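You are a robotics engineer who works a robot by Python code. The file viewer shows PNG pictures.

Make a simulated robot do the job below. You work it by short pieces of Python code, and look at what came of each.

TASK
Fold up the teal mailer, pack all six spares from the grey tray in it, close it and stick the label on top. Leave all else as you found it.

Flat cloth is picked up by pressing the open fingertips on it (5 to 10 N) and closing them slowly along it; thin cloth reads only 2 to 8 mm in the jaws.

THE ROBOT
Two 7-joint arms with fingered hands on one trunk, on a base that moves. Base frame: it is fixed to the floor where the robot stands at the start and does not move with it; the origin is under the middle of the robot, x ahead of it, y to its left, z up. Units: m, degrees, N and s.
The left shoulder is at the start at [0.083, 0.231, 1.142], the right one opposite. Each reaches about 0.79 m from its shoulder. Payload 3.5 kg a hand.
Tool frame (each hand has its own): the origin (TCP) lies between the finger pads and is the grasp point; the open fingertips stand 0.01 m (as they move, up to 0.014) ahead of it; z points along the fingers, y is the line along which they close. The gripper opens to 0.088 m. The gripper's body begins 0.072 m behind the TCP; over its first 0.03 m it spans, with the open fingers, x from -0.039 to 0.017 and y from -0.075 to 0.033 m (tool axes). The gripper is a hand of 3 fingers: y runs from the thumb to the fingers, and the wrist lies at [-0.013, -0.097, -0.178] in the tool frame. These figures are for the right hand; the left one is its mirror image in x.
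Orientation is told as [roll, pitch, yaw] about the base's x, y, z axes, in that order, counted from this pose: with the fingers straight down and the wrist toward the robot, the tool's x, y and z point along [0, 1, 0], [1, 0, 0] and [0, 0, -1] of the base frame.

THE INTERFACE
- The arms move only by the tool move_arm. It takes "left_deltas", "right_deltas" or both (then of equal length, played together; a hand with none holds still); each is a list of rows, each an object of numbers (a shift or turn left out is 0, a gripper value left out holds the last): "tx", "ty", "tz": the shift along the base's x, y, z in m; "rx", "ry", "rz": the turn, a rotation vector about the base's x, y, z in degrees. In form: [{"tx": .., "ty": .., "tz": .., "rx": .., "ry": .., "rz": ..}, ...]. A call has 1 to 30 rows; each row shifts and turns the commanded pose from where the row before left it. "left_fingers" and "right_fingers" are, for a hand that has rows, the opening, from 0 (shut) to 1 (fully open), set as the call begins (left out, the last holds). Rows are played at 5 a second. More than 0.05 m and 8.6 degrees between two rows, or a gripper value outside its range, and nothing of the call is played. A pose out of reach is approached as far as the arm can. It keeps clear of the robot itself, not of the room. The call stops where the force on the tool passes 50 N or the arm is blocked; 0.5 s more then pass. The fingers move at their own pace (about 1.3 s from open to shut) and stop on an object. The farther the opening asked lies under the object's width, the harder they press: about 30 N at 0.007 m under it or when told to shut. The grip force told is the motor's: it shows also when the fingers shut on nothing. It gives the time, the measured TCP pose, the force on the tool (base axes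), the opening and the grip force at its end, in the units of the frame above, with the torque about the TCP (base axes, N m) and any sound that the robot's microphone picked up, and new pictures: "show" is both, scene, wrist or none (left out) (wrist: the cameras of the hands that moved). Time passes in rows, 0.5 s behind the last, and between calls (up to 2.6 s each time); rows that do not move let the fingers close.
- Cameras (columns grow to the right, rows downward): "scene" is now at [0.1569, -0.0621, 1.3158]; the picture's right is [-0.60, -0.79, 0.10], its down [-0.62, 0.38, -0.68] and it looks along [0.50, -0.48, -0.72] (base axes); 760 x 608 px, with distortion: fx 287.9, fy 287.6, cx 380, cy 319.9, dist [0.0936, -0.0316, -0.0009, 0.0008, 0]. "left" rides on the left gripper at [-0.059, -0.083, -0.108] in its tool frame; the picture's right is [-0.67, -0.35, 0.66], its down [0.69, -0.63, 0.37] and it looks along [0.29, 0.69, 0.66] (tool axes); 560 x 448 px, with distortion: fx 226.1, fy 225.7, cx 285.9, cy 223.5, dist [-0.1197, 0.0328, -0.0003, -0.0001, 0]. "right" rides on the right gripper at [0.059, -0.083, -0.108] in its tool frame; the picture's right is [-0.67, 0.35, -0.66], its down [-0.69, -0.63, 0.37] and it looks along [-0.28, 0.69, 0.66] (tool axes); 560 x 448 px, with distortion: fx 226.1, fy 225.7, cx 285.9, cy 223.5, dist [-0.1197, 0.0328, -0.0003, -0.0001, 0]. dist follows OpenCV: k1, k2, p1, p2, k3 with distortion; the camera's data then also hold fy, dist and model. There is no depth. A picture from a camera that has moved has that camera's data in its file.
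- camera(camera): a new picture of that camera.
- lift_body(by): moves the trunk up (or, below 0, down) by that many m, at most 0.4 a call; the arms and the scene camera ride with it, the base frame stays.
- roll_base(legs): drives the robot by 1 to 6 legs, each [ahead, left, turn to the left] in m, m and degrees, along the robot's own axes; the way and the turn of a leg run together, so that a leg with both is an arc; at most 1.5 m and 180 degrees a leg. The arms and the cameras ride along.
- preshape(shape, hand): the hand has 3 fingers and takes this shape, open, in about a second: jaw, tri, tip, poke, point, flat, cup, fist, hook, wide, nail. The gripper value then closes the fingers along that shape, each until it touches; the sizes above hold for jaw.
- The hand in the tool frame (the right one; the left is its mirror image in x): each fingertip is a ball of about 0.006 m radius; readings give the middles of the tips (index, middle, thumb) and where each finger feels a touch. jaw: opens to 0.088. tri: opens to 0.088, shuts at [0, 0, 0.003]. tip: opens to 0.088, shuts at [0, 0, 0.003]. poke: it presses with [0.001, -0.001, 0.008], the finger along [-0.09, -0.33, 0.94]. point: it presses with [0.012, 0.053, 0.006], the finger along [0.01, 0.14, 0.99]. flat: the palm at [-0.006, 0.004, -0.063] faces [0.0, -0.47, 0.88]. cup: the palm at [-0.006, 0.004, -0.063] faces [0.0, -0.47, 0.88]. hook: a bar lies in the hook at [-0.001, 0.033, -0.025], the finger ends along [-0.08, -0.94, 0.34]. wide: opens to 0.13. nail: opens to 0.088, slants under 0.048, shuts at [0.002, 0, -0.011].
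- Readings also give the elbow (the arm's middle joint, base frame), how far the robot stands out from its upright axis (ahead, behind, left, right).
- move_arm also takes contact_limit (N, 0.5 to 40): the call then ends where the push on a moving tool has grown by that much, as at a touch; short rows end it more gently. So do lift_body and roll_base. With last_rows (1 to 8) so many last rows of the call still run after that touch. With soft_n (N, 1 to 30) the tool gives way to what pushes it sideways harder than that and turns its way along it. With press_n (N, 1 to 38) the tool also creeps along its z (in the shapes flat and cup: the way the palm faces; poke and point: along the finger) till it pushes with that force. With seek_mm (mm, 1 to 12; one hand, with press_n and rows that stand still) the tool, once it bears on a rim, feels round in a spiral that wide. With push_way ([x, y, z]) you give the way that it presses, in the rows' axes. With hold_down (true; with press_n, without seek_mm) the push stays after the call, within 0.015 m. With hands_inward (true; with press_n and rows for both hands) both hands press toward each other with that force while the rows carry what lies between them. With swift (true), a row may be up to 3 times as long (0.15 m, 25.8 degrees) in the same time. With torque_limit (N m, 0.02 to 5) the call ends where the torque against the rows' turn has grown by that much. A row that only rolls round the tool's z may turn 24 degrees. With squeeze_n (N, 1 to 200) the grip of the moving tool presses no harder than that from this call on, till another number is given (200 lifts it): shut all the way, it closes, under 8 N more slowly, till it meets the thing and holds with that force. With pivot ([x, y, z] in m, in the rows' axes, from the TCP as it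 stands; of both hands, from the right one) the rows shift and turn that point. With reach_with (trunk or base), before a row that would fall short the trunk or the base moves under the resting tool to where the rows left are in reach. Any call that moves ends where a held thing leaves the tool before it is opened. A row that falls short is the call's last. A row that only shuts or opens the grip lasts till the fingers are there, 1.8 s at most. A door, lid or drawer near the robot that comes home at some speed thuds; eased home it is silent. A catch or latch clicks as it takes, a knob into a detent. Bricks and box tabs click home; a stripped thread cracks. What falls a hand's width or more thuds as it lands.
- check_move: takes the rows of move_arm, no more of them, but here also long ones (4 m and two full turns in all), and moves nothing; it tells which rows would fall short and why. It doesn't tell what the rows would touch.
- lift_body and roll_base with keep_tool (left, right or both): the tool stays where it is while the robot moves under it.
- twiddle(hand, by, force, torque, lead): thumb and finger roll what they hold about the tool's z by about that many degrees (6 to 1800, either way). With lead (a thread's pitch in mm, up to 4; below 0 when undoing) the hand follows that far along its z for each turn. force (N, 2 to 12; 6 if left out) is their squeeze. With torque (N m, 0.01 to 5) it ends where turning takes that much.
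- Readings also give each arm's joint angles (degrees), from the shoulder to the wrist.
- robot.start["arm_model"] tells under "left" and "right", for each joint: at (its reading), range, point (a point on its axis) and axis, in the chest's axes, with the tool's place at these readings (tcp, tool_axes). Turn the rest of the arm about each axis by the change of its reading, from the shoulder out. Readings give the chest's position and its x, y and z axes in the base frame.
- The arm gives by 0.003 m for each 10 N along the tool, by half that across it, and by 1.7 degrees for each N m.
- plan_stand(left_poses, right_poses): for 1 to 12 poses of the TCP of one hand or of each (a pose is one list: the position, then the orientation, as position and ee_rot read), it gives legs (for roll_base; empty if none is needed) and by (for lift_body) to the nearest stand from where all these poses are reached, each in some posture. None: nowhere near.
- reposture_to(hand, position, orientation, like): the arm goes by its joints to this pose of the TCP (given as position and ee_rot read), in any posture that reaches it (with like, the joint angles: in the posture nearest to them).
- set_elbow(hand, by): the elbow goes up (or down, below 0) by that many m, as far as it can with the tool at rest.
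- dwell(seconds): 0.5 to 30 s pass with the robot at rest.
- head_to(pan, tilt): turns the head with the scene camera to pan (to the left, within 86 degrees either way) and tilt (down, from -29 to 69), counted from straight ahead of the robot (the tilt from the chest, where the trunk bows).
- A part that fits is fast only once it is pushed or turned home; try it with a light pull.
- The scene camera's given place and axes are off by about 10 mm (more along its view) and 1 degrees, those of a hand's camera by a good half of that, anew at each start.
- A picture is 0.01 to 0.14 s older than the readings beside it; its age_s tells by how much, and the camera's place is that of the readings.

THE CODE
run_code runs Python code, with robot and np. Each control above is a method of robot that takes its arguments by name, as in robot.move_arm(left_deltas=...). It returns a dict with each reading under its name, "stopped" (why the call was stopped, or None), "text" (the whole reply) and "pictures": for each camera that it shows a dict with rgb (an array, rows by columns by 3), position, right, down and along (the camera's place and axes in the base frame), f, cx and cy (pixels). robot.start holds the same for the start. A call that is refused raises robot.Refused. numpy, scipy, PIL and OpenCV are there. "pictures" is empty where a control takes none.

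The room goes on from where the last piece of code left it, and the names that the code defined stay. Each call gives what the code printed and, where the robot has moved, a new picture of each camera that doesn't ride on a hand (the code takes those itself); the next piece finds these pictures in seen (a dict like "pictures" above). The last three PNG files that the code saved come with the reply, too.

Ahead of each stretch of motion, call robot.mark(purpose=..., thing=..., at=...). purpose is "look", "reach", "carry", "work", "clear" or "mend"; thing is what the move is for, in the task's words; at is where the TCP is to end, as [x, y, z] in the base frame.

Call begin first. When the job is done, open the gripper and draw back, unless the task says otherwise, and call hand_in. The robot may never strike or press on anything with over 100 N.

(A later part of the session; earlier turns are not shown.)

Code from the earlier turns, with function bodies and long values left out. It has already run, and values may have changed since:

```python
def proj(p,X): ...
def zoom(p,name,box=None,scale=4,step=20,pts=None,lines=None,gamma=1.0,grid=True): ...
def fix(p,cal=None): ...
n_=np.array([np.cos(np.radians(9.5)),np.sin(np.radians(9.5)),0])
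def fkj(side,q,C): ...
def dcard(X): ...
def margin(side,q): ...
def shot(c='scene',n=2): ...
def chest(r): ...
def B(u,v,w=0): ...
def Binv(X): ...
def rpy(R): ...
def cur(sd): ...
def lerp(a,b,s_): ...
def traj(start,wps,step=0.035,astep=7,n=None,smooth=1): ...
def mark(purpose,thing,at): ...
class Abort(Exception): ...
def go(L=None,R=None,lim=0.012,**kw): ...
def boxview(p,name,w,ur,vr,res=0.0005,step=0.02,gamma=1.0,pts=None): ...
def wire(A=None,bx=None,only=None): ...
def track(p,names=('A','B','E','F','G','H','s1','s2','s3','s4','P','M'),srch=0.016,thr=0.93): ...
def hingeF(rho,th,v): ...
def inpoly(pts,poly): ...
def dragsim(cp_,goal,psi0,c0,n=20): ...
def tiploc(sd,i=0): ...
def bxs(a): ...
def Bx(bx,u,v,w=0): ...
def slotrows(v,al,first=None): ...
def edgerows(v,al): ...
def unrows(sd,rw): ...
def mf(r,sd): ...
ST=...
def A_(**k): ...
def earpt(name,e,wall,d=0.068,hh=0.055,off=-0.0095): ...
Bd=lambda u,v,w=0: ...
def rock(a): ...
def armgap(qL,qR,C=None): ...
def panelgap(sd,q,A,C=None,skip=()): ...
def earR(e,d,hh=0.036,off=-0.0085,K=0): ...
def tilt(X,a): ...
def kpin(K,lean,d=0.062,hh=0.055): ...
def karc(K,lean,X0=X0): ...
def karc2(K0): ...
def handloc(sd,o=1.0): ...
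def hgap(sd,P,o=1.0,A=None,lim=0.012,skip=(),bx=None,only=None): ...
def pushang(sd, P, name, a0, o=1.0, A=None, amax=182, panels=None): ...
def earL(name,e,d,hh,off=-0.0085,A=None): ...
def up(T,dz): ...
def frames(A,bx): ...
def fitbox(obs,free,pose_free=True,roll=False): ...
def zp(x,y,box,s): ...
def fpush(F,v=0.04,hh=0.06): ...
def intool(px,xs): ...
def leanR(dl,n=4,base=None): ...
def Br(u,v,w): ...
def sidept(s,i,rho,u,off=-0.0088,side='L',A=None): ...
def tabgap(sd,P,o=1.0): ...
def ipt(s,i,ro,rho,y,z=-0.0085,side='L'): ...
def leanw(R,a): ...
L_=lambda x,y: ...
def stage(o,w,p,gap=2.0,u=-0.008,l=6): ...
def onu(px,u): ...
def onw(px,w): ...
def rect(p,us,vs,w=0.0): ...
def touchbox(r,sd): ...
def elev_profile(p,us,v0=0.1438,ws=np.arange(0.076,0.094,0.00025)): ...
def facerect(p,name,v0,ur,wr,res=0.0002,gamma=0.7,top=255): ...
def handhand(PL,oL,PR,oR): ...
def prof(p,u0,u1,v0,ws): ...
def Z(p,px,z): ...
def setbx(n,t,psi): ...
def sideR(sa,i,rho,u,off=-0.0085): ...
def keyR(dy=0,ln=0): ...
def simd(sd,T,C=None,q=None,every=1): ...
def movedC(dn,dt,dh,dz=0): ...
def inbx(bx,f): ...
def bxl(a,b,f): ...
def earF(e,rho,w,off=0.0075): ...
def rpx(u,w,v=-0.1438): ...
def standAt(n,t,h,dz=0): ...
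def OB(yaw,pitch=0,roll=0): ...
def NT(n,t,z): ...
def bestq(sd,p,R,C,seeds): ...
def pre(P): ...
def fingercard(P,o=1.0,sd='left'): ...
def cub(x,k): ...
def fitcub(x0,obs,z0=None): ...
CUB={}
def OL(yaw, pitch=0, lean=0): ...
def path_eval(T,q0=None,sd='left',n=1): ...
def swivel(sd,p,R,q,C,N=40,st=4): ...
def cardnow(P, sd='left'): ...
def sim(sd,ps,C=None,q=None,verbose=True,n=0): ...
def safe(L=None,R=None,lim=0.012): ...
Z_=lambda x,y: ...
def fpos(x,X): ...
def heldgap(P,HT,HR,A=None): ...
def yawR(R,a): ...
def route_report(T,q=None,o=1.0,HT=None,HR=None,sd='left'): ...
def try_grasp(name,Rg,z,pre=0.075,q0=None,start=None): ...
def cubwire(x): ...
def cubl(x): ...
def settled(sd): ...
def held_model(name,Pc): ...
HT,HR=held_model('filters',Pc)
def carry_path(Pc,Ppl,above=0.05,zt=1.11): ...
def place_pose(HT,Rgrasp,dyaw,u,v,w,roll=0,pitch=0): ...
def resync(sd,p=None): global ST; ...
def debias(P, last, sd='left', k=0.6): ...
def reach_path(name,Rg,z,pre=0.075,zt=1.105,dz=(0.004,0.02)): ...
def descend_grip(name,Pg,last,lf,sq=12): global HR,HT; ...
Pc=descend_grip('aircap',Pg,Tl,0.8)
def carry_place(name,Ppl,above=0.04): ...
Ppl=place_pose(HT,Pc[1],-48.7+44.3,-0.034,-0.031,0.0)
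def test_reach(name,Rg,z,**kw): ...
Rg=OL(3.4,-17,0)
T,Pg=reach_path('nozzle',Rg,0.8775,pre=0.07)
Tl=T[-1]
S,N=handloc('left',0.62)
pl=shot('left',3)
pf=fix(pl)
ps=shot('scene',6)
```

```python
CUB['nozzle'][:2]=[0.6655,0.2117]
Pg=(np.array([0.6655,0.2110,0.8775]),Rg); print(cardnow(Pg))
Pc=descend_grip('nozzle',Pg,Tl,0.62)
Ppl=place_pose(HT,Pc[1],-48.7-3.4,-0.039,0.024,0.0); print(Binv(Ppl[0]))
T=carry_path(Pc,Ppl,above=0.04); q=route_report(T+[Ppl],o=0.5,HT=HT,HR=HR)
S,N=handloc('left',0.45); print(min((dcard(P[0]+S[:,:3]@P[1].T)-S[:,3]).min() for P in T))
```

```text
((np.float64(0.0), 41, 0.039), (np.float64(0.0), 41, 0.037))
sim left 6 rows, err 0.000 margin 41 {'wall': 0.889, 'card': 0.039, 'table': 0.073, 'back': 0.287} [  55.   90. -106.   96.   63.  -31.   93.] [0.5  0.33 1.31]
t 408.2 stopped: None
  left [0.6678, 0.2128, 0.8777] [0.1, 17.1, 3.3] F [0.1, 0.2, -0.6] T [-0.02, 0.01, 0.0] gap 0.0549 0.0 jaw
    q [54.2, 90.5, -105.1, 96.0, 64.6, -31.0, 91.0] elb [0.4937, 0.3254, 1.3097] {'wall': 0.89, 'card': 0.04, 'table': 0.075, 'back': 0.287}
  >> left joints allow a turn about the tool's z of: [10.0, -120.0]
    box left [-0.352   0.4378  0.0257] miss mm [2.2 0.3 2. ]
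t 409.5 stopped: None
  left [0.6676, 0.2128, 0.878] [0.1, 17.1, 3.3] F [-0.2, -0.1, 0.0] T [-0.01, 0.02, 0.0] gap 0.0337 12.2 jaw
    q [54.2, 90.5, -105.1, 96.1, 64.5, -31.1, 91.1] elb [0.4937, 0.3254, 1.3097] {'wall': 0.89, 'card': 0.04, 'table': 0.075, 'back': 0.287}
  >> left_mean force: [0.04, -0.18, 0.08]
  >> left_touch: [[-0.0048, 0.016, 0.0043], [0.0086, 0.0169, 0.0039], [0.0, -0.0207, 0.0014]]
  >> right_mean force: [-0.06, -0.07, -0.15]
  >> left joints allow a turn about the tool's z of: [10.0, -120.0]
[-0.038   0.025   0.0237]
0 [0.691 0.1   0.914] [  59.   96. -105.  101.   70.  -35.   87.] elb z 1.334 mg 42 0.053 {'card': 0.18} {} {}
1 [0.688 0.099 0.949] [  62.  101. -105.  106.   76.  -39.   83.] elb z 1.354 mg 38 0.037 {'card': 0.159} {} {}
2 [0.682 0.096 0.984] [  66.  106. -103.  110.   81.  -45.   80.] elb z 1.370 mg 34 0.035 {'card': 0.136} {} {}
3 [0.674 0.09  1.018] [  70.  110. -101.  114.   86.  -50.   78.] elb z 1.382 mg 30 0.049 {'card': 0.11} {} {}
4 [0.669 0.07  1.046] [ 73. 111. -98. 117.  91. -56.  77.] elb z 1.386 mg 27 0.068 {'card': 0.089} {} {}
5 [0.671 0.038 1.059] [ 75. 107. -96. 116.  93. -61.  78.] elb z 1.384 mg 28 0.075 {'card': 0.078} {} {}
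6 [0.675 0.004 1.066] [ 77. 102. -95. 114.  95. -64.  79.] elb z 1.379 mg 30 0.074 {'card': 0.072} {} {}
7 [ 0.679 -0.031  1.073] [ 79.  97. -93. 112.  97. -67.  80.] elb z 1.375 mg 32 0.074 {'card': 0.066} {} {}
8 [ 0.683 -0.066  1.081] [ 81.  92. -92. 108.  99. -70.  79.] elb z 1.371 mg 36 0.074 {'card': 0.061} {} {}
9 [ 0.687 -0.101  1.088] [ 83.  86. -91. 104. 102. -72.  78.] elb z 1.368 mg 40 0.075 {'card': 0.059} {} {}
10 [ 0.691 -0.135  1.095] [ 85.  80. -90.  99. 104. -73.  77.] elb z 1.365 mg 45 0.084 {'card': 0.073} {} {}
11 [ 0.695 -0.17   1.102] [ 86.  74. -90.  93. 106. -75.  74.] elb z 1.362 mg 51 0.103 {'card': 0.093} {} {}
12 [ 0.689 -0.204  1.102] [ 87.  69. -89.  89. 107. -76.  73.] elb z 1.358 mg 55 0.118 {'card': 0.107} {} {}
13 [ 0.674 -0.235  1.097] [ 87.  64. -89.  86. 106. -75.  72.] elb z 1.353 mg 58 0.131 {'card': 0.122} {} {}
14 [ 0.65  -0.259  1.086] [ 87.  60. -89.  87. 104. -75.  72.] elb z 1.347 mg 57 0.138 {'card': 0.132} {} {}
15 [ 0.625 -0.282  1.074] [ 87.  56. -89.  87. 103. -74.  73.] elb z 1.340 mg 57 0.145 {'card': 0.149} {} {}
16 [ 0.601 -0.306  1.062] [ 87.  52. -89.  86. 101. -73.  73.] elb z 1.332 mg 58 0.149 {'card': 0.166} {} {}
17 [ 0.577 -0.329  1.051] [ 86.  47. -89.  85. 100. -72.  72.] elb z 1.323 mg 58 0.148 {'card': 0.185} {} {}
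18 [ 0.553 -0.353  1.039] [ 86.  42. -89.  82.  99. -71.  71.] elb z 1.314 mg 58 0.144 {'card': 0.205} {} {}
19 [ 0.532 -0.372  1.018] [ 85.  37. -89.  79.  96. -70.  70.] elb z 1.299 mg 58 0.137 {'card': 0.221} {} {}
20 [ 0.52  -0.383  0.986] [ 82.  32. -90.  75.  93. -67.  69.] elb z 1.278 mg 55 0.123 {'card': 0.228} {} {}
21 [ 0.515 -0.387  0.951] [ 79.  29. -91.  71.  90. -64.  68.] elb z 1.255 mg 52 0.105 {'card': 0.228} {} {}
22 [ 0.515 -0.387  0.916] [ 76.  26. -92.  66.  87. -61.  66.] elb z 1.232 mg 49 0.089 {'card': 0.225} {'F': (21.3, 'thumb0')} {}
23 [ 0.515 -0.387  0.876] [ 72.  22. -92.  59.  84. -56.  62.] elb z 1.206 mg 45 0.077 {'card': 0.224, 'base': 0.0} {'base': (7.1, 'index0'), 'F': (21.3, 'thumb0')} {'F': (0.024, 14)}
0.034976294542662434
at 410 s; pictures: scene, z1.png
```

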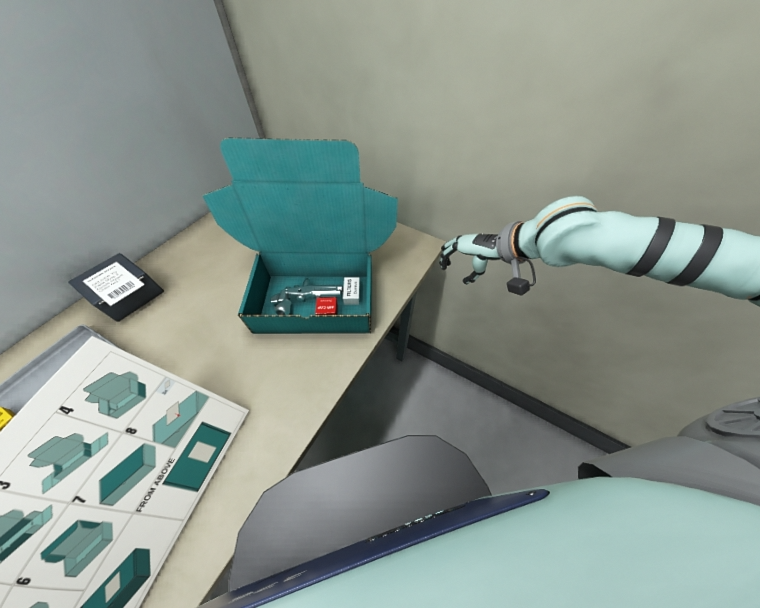

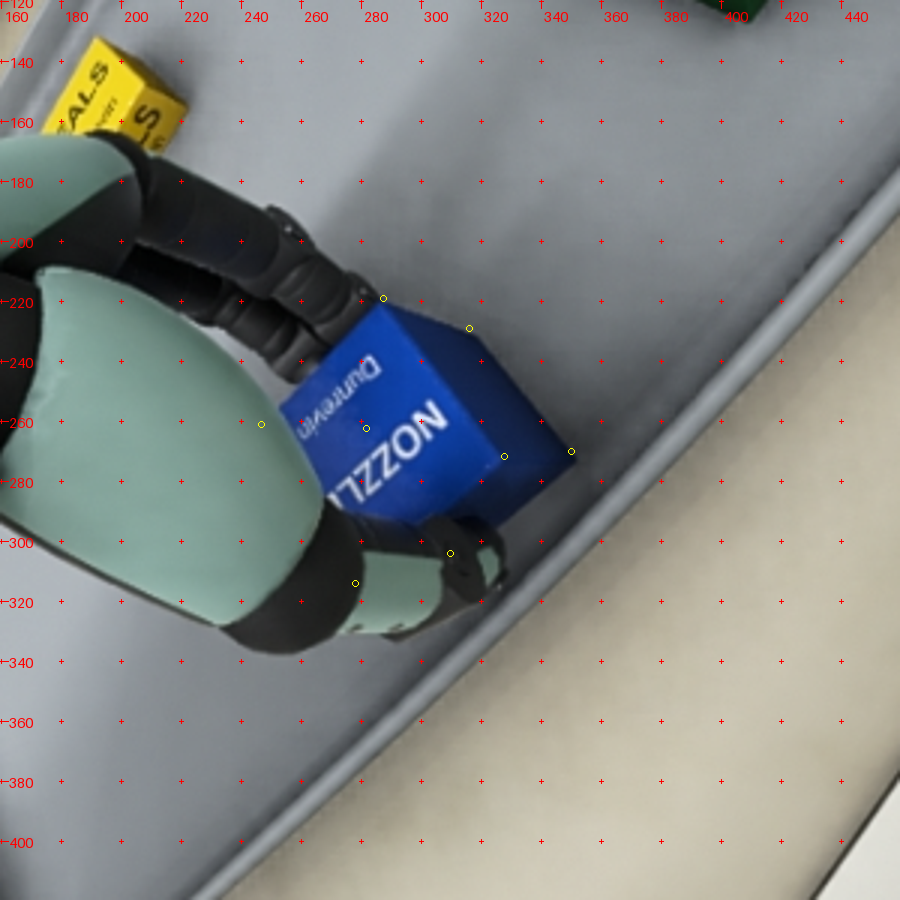

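```python
HT[:,1]+=-0.0015
def carry_path(Pc,Ppl,above=0.05,zt=1.11,drift=None):
    mid=lambda s:lerp(Pc,Ppl,s)[1]; u,v,w=Binv(Ppl[0]); d=float(np.clip(0.70-Pc[0]@n_,-0.025,0.008))
    W=[(Pc[0]+[0.4*d,0,0.08],Pc[1]),(np.r_[(Pc[0]+[d,-0.02,0])[:2],1.055],mid(0.08)),(NT(0.70,-0.21,zt),mid(0.5)),(B(min(u,0.0)-0.005,v+0.03,0.18),mid(0.97)),(B(u,v,w+0.10),Ppl[1]),(B(u,v,w+above),Ppl[1])]
    return traj(Pc,W,step=0.037,astep=7.5)
Ppl=place_pose(HT,Pc[1],-48.7-3.4,-0.040,0.025,0.001); print(Binv(Ppl[0]))
pl=carry_place('nozzle carton',Ppl)
```

```text
[-0.0376  0.0259  0.0242]
sim left 28 rows, err 0.000 margin 34 {'wall': 0.434, 'card': 0.044, 'table': 0.073, 'back': 0.282} [ 72.  22. -93.  59.  85. -56.  62.] [ 0.51 -0.01  1.21]
t 415.5 stopped: None
  left [0.573, -0.2963, 0.8766] [0.0, 16.6, -48.9] F [-0.4, -1.2, 6.3] T [-0.09, -0.05, -0.01] gap 0.0302 12.5 jaw
    q [73.0, 23.3, -93.9, 61.8, 83.7, -55.2, 64.4] elb [0.5194, -0.0042, 1.2108] {'wall': 0.437, 'card': 0.077, 'table': 0.076, 'back': 0.452}
  >> left_touch: [[-0.0041, 0.0161, 0.004], [0.0107, 0.0159, 0.0037], [-0.0005, -0.0208, 0.0021]]
  >> left joints allow a turn about the tool's z of: [50.0, -60.0]
    box left [-0.038   0.026   0.0246] miss mm [-1.  -1.2  0.9]
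min [-0.0584  0.007   0.0012] max [-0.0223  0.043   0.0394]
at 415 s; pictures: scene, z1.png
```

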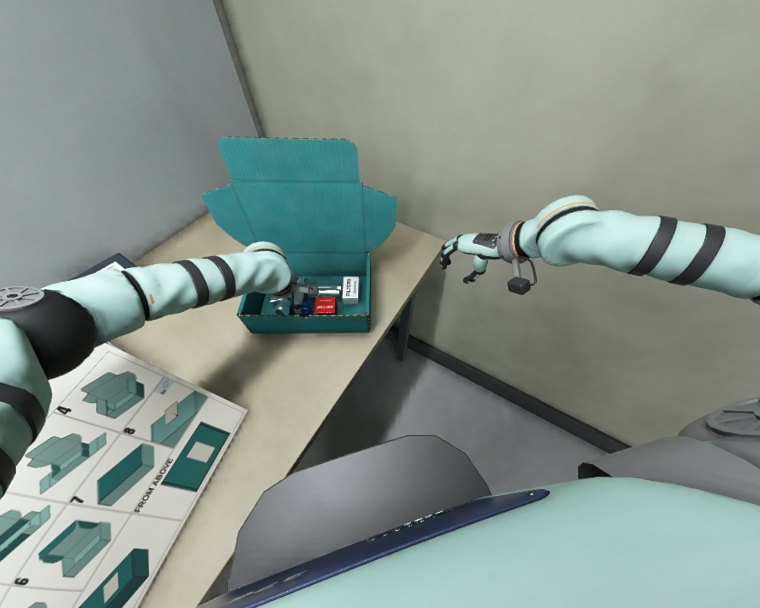

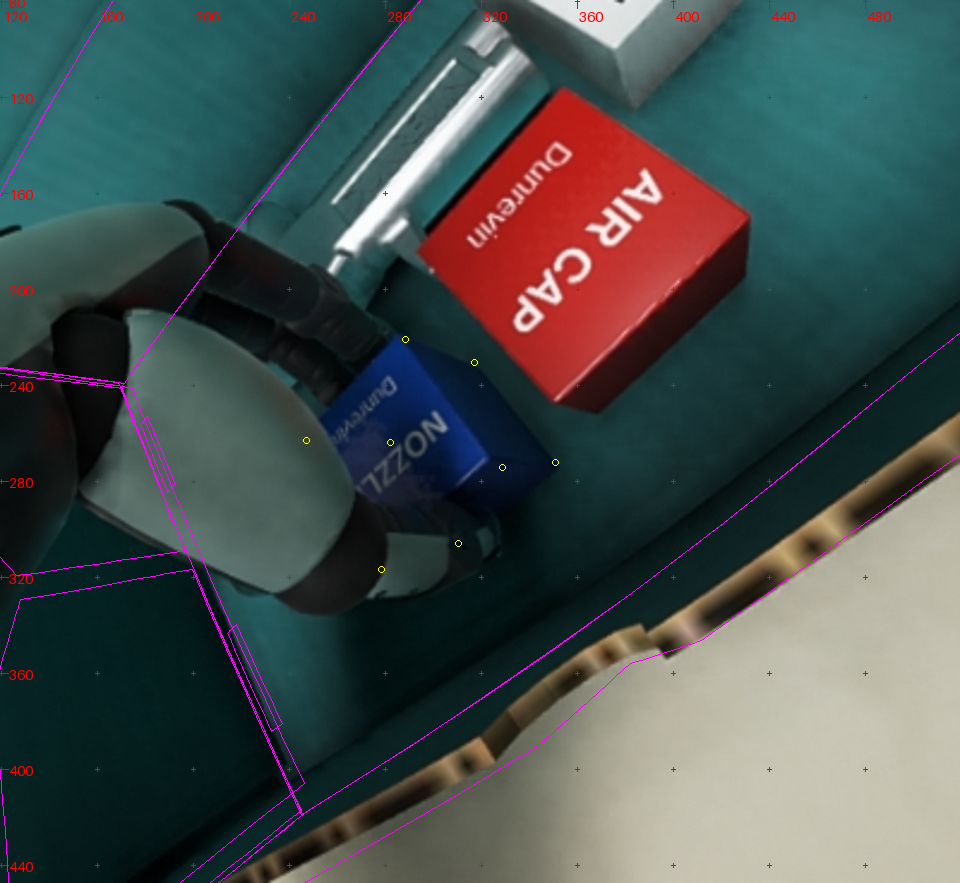

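```python
for a in ((11.7,0,0),(11.7,0,6),(-78.3,0,0),(-78.3,-5,5),(-78.3,-5,10),(-78.3,-10,10),(-78.3,-10,15),(-78.3,0,10),(-78.3,0,15)):
    print('seals',a,test_reach('seals',OL(*a),0.866))
for a in ((-79,-8,10),(-79,-10,12),(-79,-5,10),(-79,-10,5),(-79,-15,5),(101,0,0),(101,10,0),(101,-10,0)):
    print('needle',a,test_reach('needle',OL(*a),0.866))
```

```text
seals (11.7, 0, 0) (23, 0.078, 0.066, array([  51.,   74., -102.,   58.,   63.,  -20.,   90.]), 1.246, 45, '')
seals (11.7, 0, 6) (23, 0.078, 0.056, array([ 47.,  76., -98.,  63.,  36., -24., 116.]), 1.243, 49, '')
seals (-78.3, 0, 0) (23, 0.055, 0.02, array([ 33.,  65., -54.,  27., 161., -77., -80.]), 1.183, 3, '')
seals (-78.3, -5, 5) (23, 0.045, 0.005, array([ 42.,  55., -60.,   4., 162., -81., -88.]), 1.168, 2, '')
seals (-78.3, -5, 10) (23, 0.061, 0.022, array([ 35.,  65., -60.,  27., 160., -64., -90.]), 1.184, 4, '')
seals (-78.3, -10, 10) (23, 0.072, 0.026, array([ 38.,  65., -68.,  27., 160., -61., -87.]), 1.19, 4, '')
seals (-78.3, -10, 15) (23, 0.078, 0.009, array([ 41.,  57., -65.,  11., 161., -64., -96.]), 1.172, 3, '')
seals (-78.3, 0, 10) (23, 0.044, 0.015, array([ 31.,  64., -52.,  27., 161., -68., -92.]), 1.178, 3, '')
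seals (-78.3, 0, 15) (23, 0.057, 0.012, array([ 30.,  64., -50.,  27., 161., -63., -98.]), 1.174, 3, '')
needle (-79, -8, 10) (19, 0.065, 0.044, array([ 39.,  74., -72.,  71., 127., -31., -58.]), 1.227, 37, '')
needle (-79, -10, 12) (19, 0.06, 0.045, array([ 41.,  75., -76.,  74., 120., -28., -51.]), 1.233, 44, '')
needle (-79, -5, 10) (19, 0.066, 0.041, array([ 36.,  74., -69.,  71., 133., -31., -65.]), 1.222, 31, '')
needle (-79, -10, 5) (19, 0.074, 0.047, array([ 40.,  72., -71.,  66., 131., -41., -55.]), 1.221, 33, '')
needle (-79, -15, 5) (19, 0.071, 0.05, array([ 44.,  71., -75.,  66., 124., -43., -46.]), 1.225, 40, '')
needle (101, 0, 0) (28, 0.074, 0.024, array([  77.,   40., -143.,   46.,  147.,  -80.,  168.]), 1.245, 4, '')
needle (101, 10, 0) (28, 0.054, -0.015, array([  70.,   31., -145.,   28.,  154.,  -96.,  170.]), 1.197, 2, '')
needle (101, -10, 0) (28, 0.078, 0.043, array([  79.,   48., -140.,   56.,  141.,  -67.,  164.]), 1.271, 7, '')
at 415 s; pictures: none, as the robot has not moved
```

```python
Rg=OL(11.7,0,0)
T,Pg=reach_path('seals',Rg,0.8660,pre=0.07); Tl=T[-1]
mark('clear','nozzle carton',T[3][0]); mark('reach','seals carton',Pg[0])
r=go(L=[(cur('left')[0]+[0,0,0.0015],cur('left')[1])]*2+T,lf=0.5)
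pl=shot('left',3); pf=fix(pl); ps=shot('scene',6)
zoom(pl,'/tmp/z1.png',box=(200,160,460,400),scale=3.6,step=20,lines=[proj(pf,w) for k in ('needle','seals') for w in cubl(CUB[k])])
boxview(ps,'/tmp/z2.png',0.037,(-0.12,0.12),(-0.16,0.16),res=0.0003,gamma=0.8)
```

```text
sim left 25 rows, err 0.000 margin 45 {'wall': 0.434, 'card': 0.078, 'table': 0.075, 'back': 0.153} [  58.   86. -102.   72.   67.  -28.   88.] [0.51 0.31 1.3 ]
t 420.9 stopped: None
  left [0.8161, 0.2582, 0.9319] [0.0, 0.4, 11.9] F [0.1, 0.0, 0.3] T [0.03, -0.04, 0.01] gap 0.0436 0.0 jaw
    q [56.1, 85.6, -100.1, 72.2, 66.9, -27.8, 87.3] elb [0.5083, 0.3072, 1.3015] {'wall': 0.891, 'card': 0.108, 'table': 0.125, 'back': 0.154}
  >> left joints allow a turn about the tool's z of: [10.0, -80.0]
    box left [-0.2862  0.5782  0.0799] miss mm [-1.5  2.4 -4.1]
at 421 s; pictures: scene, z1.png, z2.png
```

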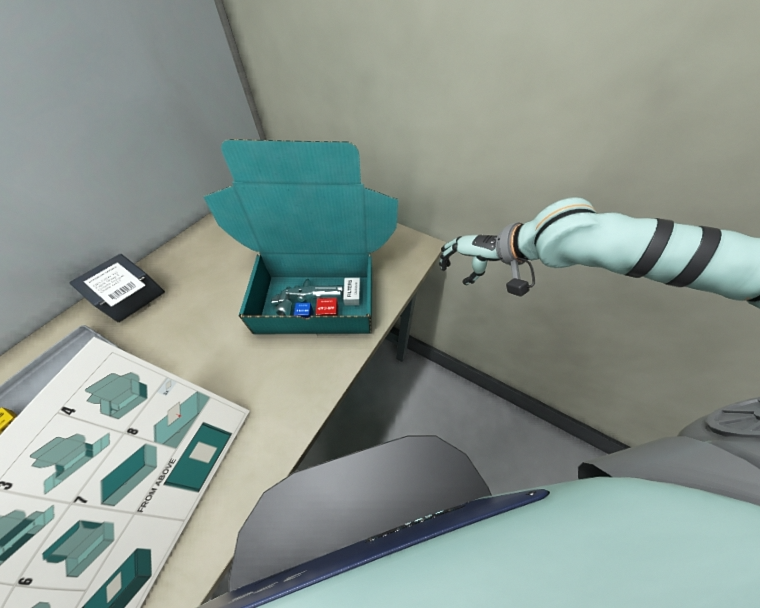

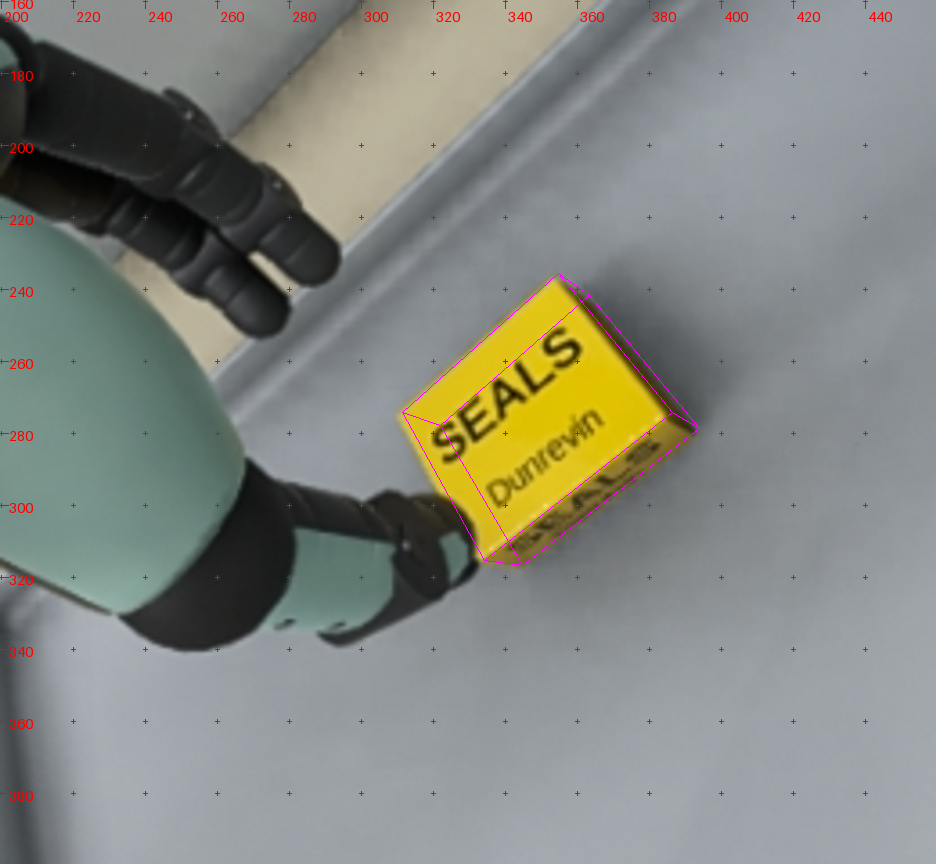

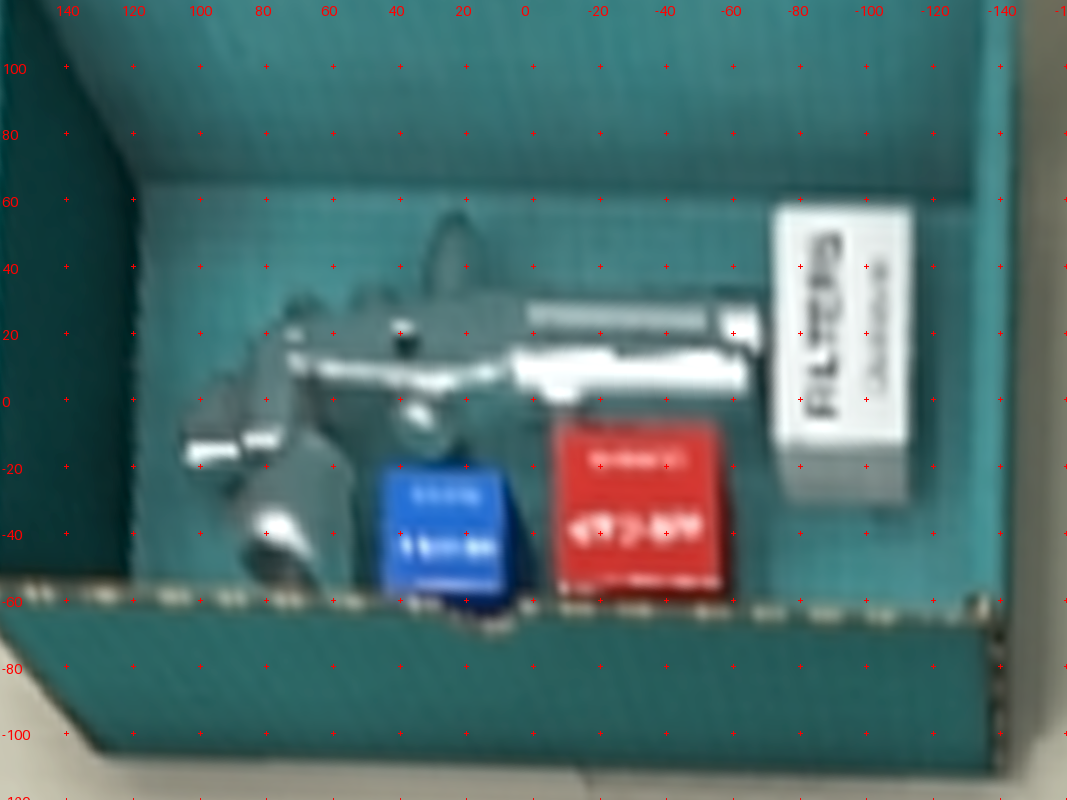

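```python
Pg=(np.array([0.8214,0.2557,0.8655]),Rg); print(cardnow(Pg))
Pc=descend_grip('seals',Pg,Tl,0.7)
Ppl=place_pose(HT,Pc[1],-48.7-11.7,0.028,-0.087,0.0285); print(Binv(Ppl[0]))
T=carry_path(Pc,Ppl,above=0.04); q=route_report(T+[Ppl],o=0.55,HT=HT,HR=HR)
```

```text
((np.float64(0.0), 47, 0.066), (np.float64(0.0), 52, 0.057))
sim left 6 rows, err 0.000 margin 47 {'wall': 0.891, 'card': 0.065, 'table': 0.054, 'back': 0.15} [  49.   74. -100.   58.   61.  -21.   91.] [0.52 0.28 1.24]
t 422.4 stopped: None
  left [0.8229, 0.2569, 0.866] [-0.3, 0.0, 11.4] F [-0.3, 0.2, -0.7] T [0.0, -0.01, 0.01] gap 0.0612 0.0 jaw
    q [50.7, 74.5, -102.4, 58.3, 62.7, -19.3, 89.8] elb [0.5216, 0.2765, 1.247] {'wall': 0.892, 'card': 0.067, 'table': 0.057, 'back': 0.148}
  >> left joints allow a turn about the tool's z of: [10.0, -60.0]
    box left [-0.2807  0.5824  0.014 ] miss mm [2.2 0.  2.5]
t 423.9 stopped: None
  left [0.8227, 0.2572, 0.8661] [-0.2, 0.0, 11.4] F [-0.9, 0.5, -0.4] T [0.02, 0.04, 0.01] gap 0.0345 11.7 jaw
    q [50.7, 74.5, -102.4, 58.3, 62.6, -19.4, 89.9] elb [0.5216, 0.2765, 1.247] {'wall': 0.893, 'card': 0.067, 'table': 0.057, 'back': 0.149}
  >> left_mean force: [-0.11, -0.03, 0.07]
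  >> left_touch: [[-0.0053, 0.0184, 0.0033], [0.0087, 0.018, 0.0047], [0.0005, -0.0211, 0.0033]]
  >> right_mean force: [-0.15, 0.06, -0.2]
  >> left joints allow a turn about the tool's z of: [10.0, -60.0]
[ 0.0275 -0.0859  0.0399]
0 [0.849 0.119 0.902] [  54.   81. -102.   67.   63.  -24.   91.] elb z 1.278 mg 45 0.088 {'card': 0.325} {} {}
1 [0.845 0.118 0.939] [  58.   87. -102.   74.   65.  -28.   89.] elb z 1.306 mg 45 0.109 {'card': 0.303} {} {}
2 [0.839 0.115 0.975] [  63.   92. -102.   80.   69.  -32.   86.] elb z 1.330 mg 45 0.126 {'card': 0.281} {} {}
3 [0.833 0.109 1.01 ] [  67.   96. -102.   85.   73.  -36.   81.] elb z 1.349 mg 45 0.144 {'card': 0.261} {} {}
4 [0.824 0.095 1.041] [  71.  100. -100.   90.   76.  -40.   79.] elb z 1.362 mg 47 0.145 {'card': 0.241} {} {}
5 [0.812 0.068 1.061] [ 73. 101. -99.  95.  77. -45.  79.] elb z 1.368 mg 46 0.137 {'card': 0.219} {} {}
6 [0.799 0.035 1.067] [ 75.  99. -98.  98.  76. -49.  82.] elb z 1.369 mg 46 0.121 {'card': 0.197} {} {}
7 [0.785 0.001 1.073] [ 77.  97. -97. 101.  76. -52.  85.] elb z 1.368 mg 43 0.108 {'card': 0.174} {} {}
8 [ 0.772 -0.032  1.079] [ 79.  94. -96. 103.  76. -56.  87.] elb z 1.367 mg 41 0.099 {'card': 0.152} {} {}
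9 [ 0.758 -0.066  1.085] [ 80.  91. -95. 104.  76. -59.  89.] elb z 1.367 mg 40 0.092 {'card': 0.131} {} {}
10 [ 0.745 -0.099  1.09 ] [ 82.  88. -94. 105.  77. -61.  91.] elb z 1.366 mg 39 0.093 {'card': 0.114} {} {}
11 [ 0.731 -0.133  1.096] [ 84.  84. -93. 105.  78. -64.  92.] elb z 1.365 mg 39 0.098 {'card': 0.108} {} {}
12 [ 0.718 -0.166  1.102] [ 85.  79. -93. 104.  79. -66.  93.] elb z 1.365 mg 40 0.098 {'card': 0.109} {} {}
13 [ 0.701 -0.198  1.105] [ 87.  75. -92. 103.  80. -67.  94.] elb z 1.363 mg 41 0.104 {'card': 0.108} {} {}
14 [ 0.681 -0.229  1.103] [ 88.  71. -92. 102.  80. -68.  95.] elb z 1.361 mg 42 0.113 {'card': 0.115} {} {}
15 [ 0.657 -0.255  1.096] [ 88.  66. -92. 103.  78. -69.  97.] elb z 1.356 mg 41 0.117 {'card': 0.126} {} {}
16 [ 0.633 -0.281  1.088] [ 88.  62. -92. 102.  77. -70.  99.] elb z 1.351 mg 42 0.128 {'card': 0.144} {} {}
17 [ 0.608 -0.307  1.08 ] [ 88.  57. -92. 101.  76. -70. 100.] elb z 1.344 mg 43 0.144 {'card': 0.164} {} {}
18 [ 0.584 -0.333  1.071] [ 88.  52. -92.  99.  75. -70. 100.] elb z 1.337 mg 45 0.151 {'card': 0.187} {} {}
19 [ 0.559 -0.359  1.063] [ 88.  47. -92.  97.  74. -70. 100.] elb z 1.330 mg 47 0.155 {'card': 0.211} {} {}
20 [ 0.535 -0.385  1.055] [ 88.  41. -91.  93.  74. -70.  99.] elb z 1.321 mg 51 0.155 {'card': 0.236} {} {}
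21 [ 0.51  -0.411  1.047] [ 88.  35. -91.  89.  73. -69.  98.] elb z 1.313 mg 55 0.155 {'card': 0.262} {} {}
22 [ 0.486 -0.437  1.039] [ 88.  30. -91.  84.  73. -68.  95.] elb z 1.303 mg 53 0.152 {'card': 0.288} {} {}
23 [ 0.466 -0.464  1.026] [ 87.  23. -91.  77.  73. -65.  92.] elb z 1.290 mg 46 0.149 {'card': 0.314} {} {}
24 [ 0.459 -0.491  1.002] [ 86.  16. -91.  66.  72. -61.  86.] elb z 1.269 mg 39 0.146 {'card': 0.336} {} {}
25 [ 0.457 -0.502  0.968] [ 83.  11. -91.  57.  70. -57.  81.] elb z 1.245 mg 34 0.142 {'card': 0.341} {} {}
26 [ 0.457 -0.502  0.932] [ 79.   7. -93.  51.  67. -52.  79.] elb z 1.222 mg 30 0.137 {'card': 0.335, 'eKR': 0.028, 'tR': 0.022, 'iR': 0.021} {'K': (24.4, 'middle15'), 'lid': (23.2, 'middle25')} {}
27 [ 0.457 -0.502  0.892] [ 75.   2. -94.  41.  65. -46.  75.] elb z 1.195 mg 25 0.142 {'card': 0.329, 'base': 0.028, 'eKR': 0.028, 'iR': 0.021} {'K': (20.0, 'middle35'), 'lid': (20.2, 'middle45')} {}
at 424 s; pictures: scene, z1.png
```

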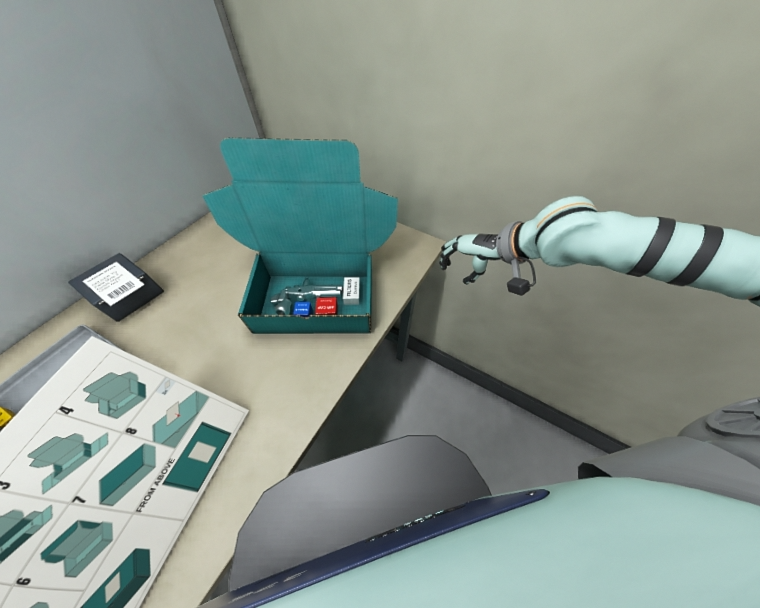

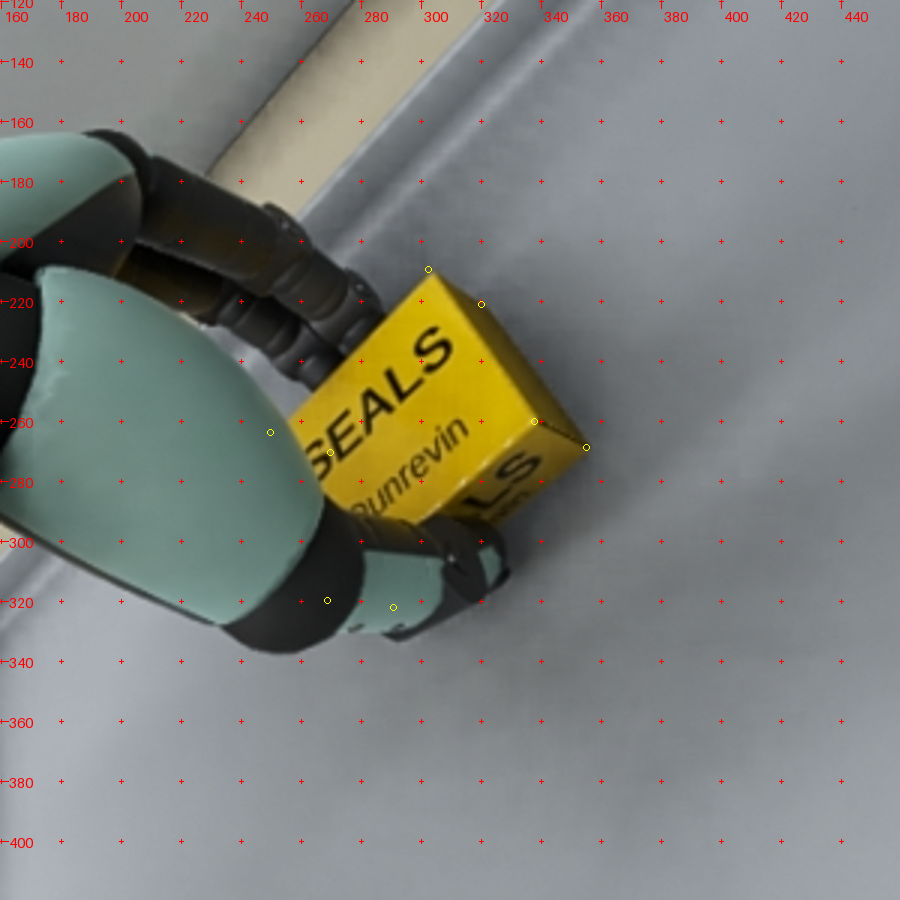

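```python
def carry_path(Pc,Ppl,above=0.05,zt=1.11,drift=None):
    mid=lambda s:lerp(Pc,Ppl,s)[1]; u,v,w=Binv(Ppl[0]); d=float(np.clip(0.70-Pc[0]@n_,-0.025,0.008))
    W=[(Pc[0]+[0.4*d,0,0.08],Pc[1]),(np.r_[(Pc[0]+[d,-0.02,0])[:2],1.055],mid(0.08)),(NT(0.70,-0.21,zt),mid(0.5)),(B(min(u,0.0)-0.005,v+0.03,0.18),mid(0.97)),(B(u,v,max(w+0.07,0.115)),Ppl[1]),(B(u,v,w+above),Ppl[1])]
    T=traj(Pc,W,step=0.037,astep=7.5)
    return T if len(T)<=25 else traj(Pc,W,step=0.037,astep=7.5,n=25)
HT[:,1]-=0.001
Ppl=place_pose(HT,Pc[1],-48.7-11.7,0.027,-0.086,0.0295); print(Binv(Ppl[0]))
pl=carry_place('seals carton',Ppl)
```

```text
[ 0.0275 -0.0849  0.0409]
sim left 30 rows, err 0.000 margin 26 {'wall': 0.34, 'card': 0.09, 'table': 0.083, 'back': 0.153} [ 75.   3. -94.  42.  65. -46.  75.] [ 0.45 -0.08  1.2 ]
t 430.2 stopped: None
  left [0.535, -0.4201, 0.8926] [-0.1, -0.1, -49.0] F [0.0, -0.8, 2.5] T [-0.01, 0.01, 0.0] gap 0.0322 12.1 jaw
    q [74.8, 3.9, -93.8, 44.1, 63.3, -46.9, 77.0] elb [0.4521, -0.0784, 1.1996] {'wall': 0.34, 'card': 0.137, 'table': 0.086, 'back': 0.531}
  >> left_touch: [[-0.0044, 0.0181, 0.004], [0.0091, 0.0181, 0.0036], [0.0008, -0.0214, 0.0012]]
  >> left joints allow a turn about the tool's z of: [20.0, -30.0]
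    box left [ 0.0283 -0.0853  0.0406] miss mm [-0.5 -2.4  0.2]
min [ 0.0073 -0.1115  0.0291] max [ 0.0483 -0.0613  0.0477]
at 430 s; pictures: scene, z1.png
```

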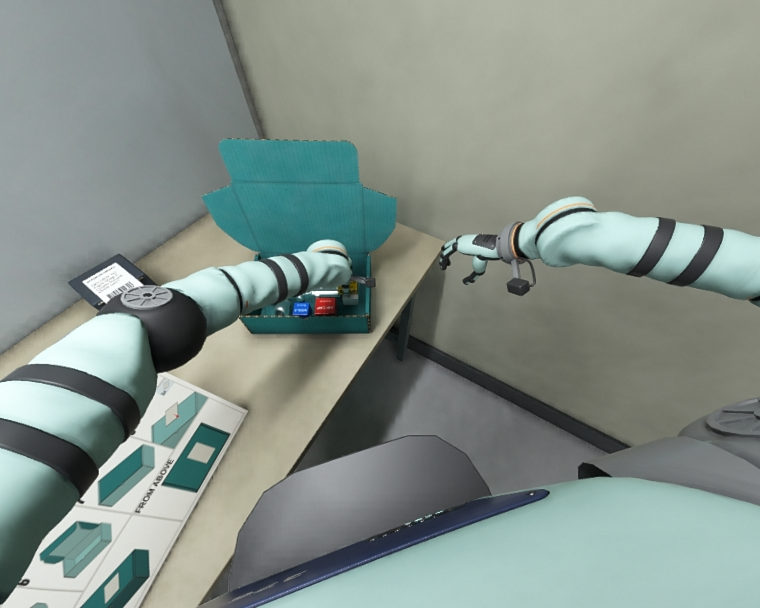

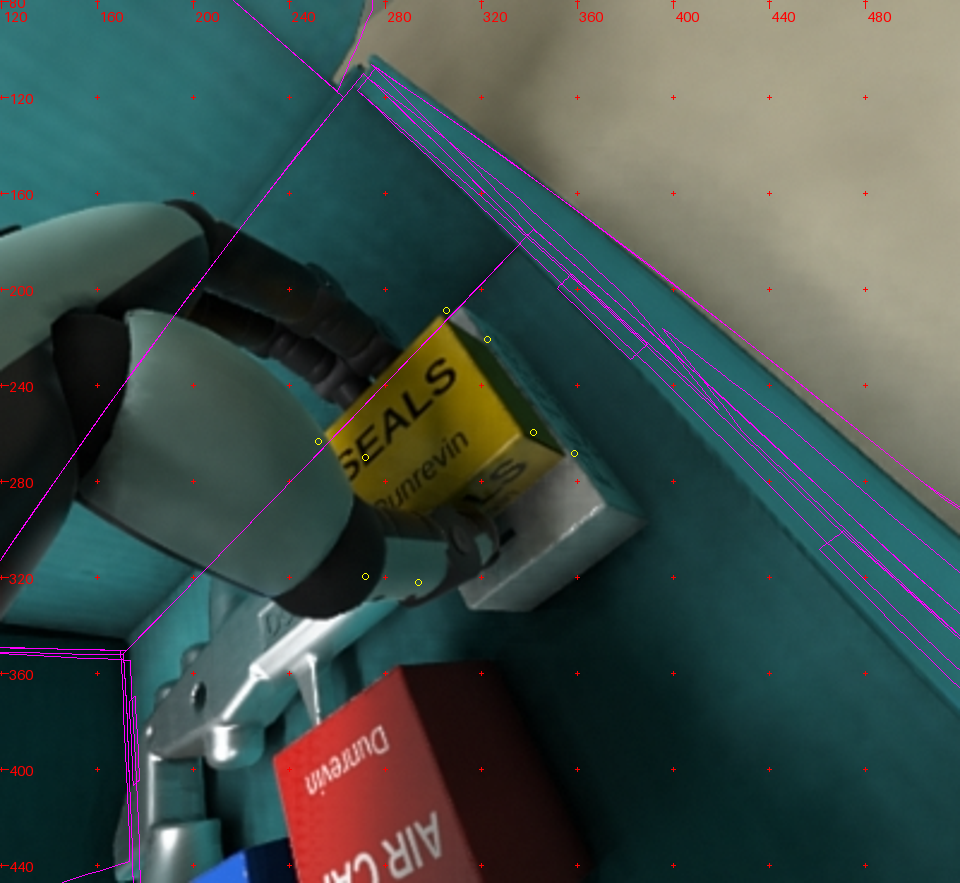

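```python
for a in ((-79,-5,6),(-79,-3,5),(-79,0,5),(-79,0,0),(-79,-5,0),(-79,-5,3),(-79,-7,5)):
    print('needle',a,test_reach('needle',OL(*a),0.8675,pre=0.07))
```

```text
needle (-79, -5, 6) (21, 0.075, 0.048, array([ 40.,  73., -74.,  66., 144., -36., -69.]), 1.226, 20, '')
needle (-79, -3, 5) (21, 0.077, 0.047, array([ 38.,  72., -72.,  64., 148., -38., -73.]), 1.221, 16, '')
needle (-79, 0, 5) (21, 0.077, 0.043, array([ 36.,  72., -70.,  63., 154., -39., -78.]), 1.216, 10, '')
needle (-79, 0, 0) (21, 0.088, 0.039, array([ 37.,  69., -69.,  57., 157., -48., -75.]), 1.208, 7, '')
needle (-79, -5, 0) (21, 0.087, 0.046, array([ 41.,  70., -72.,  58., 149., -47., -67.]), 1.215, 15, '')
needle (-79, -5, 3) (21, 0.081, 0.049, array([ 40.,  71., -73.,  62., 147., -42., -68.]), 1.221, 17, '')
needle (-79, -7, 5) (21, 0.075, 0.05, array([ 41.,  72., -75.,  65., 141., -38., -65.]), 1.227, 23, '')
at 430 s; pictures: none, as the robot has not moved
```

```python
Rg=OL(-79,-5,5)
T,Pg=reach_path('needle',Rg,0.8673,pre=0.07); Tl=T[-1]
mark('clear','seals carton',T[3][0]); mark('reach','needle carton',Pg[0])
r=go(L=[(cur('left')[0]+[0,0,0.001],cur('left')[1])]*2+T,lf=0.56)
pl=shot('left',3); pf=fix(pl); ps=shot('scene',6); LP3=pl
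zoom(pl,'/tmp/z1.png',box=(200,140,480,420),scale=3.4,step=20,lines=[proj(pf,w) for k in ('needle',) for w in cubl(CUB[k])])
boxview(ps,'/tmp/z2.png',0.037,(-0.12,0.12),(-0.16,0.16),res=0.0003,gamma=0.8)
```

```text
sim left 23 rows, err 0.000 margin 22 {'wall': 0.338, 'card': 0.077, 'table': 0.085, 'back': 0.238} [ 46.  83. -77.  78. 142. -39. -59.] [0.51 0.31 1.28]
t 435.3 stopped: None
  left [0.7375, 0.1118, 0.9366] [5.1, 4.9, -78.3] F [-0.1, 0.2, 0.4] T [-0.02, 0.02, -0.04] gap 0.0498 0.2 jaw
    q [44.5, 83.4, -74.4, 78.2, 140.3, -39.3, -57.9] elb [0.5047, 0.3123, 1.2797] {'wall': 0.823, 'card': 0.091, 'table': 0.13, 'back': 0.237}
  >> left joints allow a turn about the tool's z of: [200.0, -20.0]
    box left [-0.2303  0.4217  0.0846] miss mm [ 1.   1.8 -0.7]
at 435 s; pictures: scene, z1.png, z2.png
```

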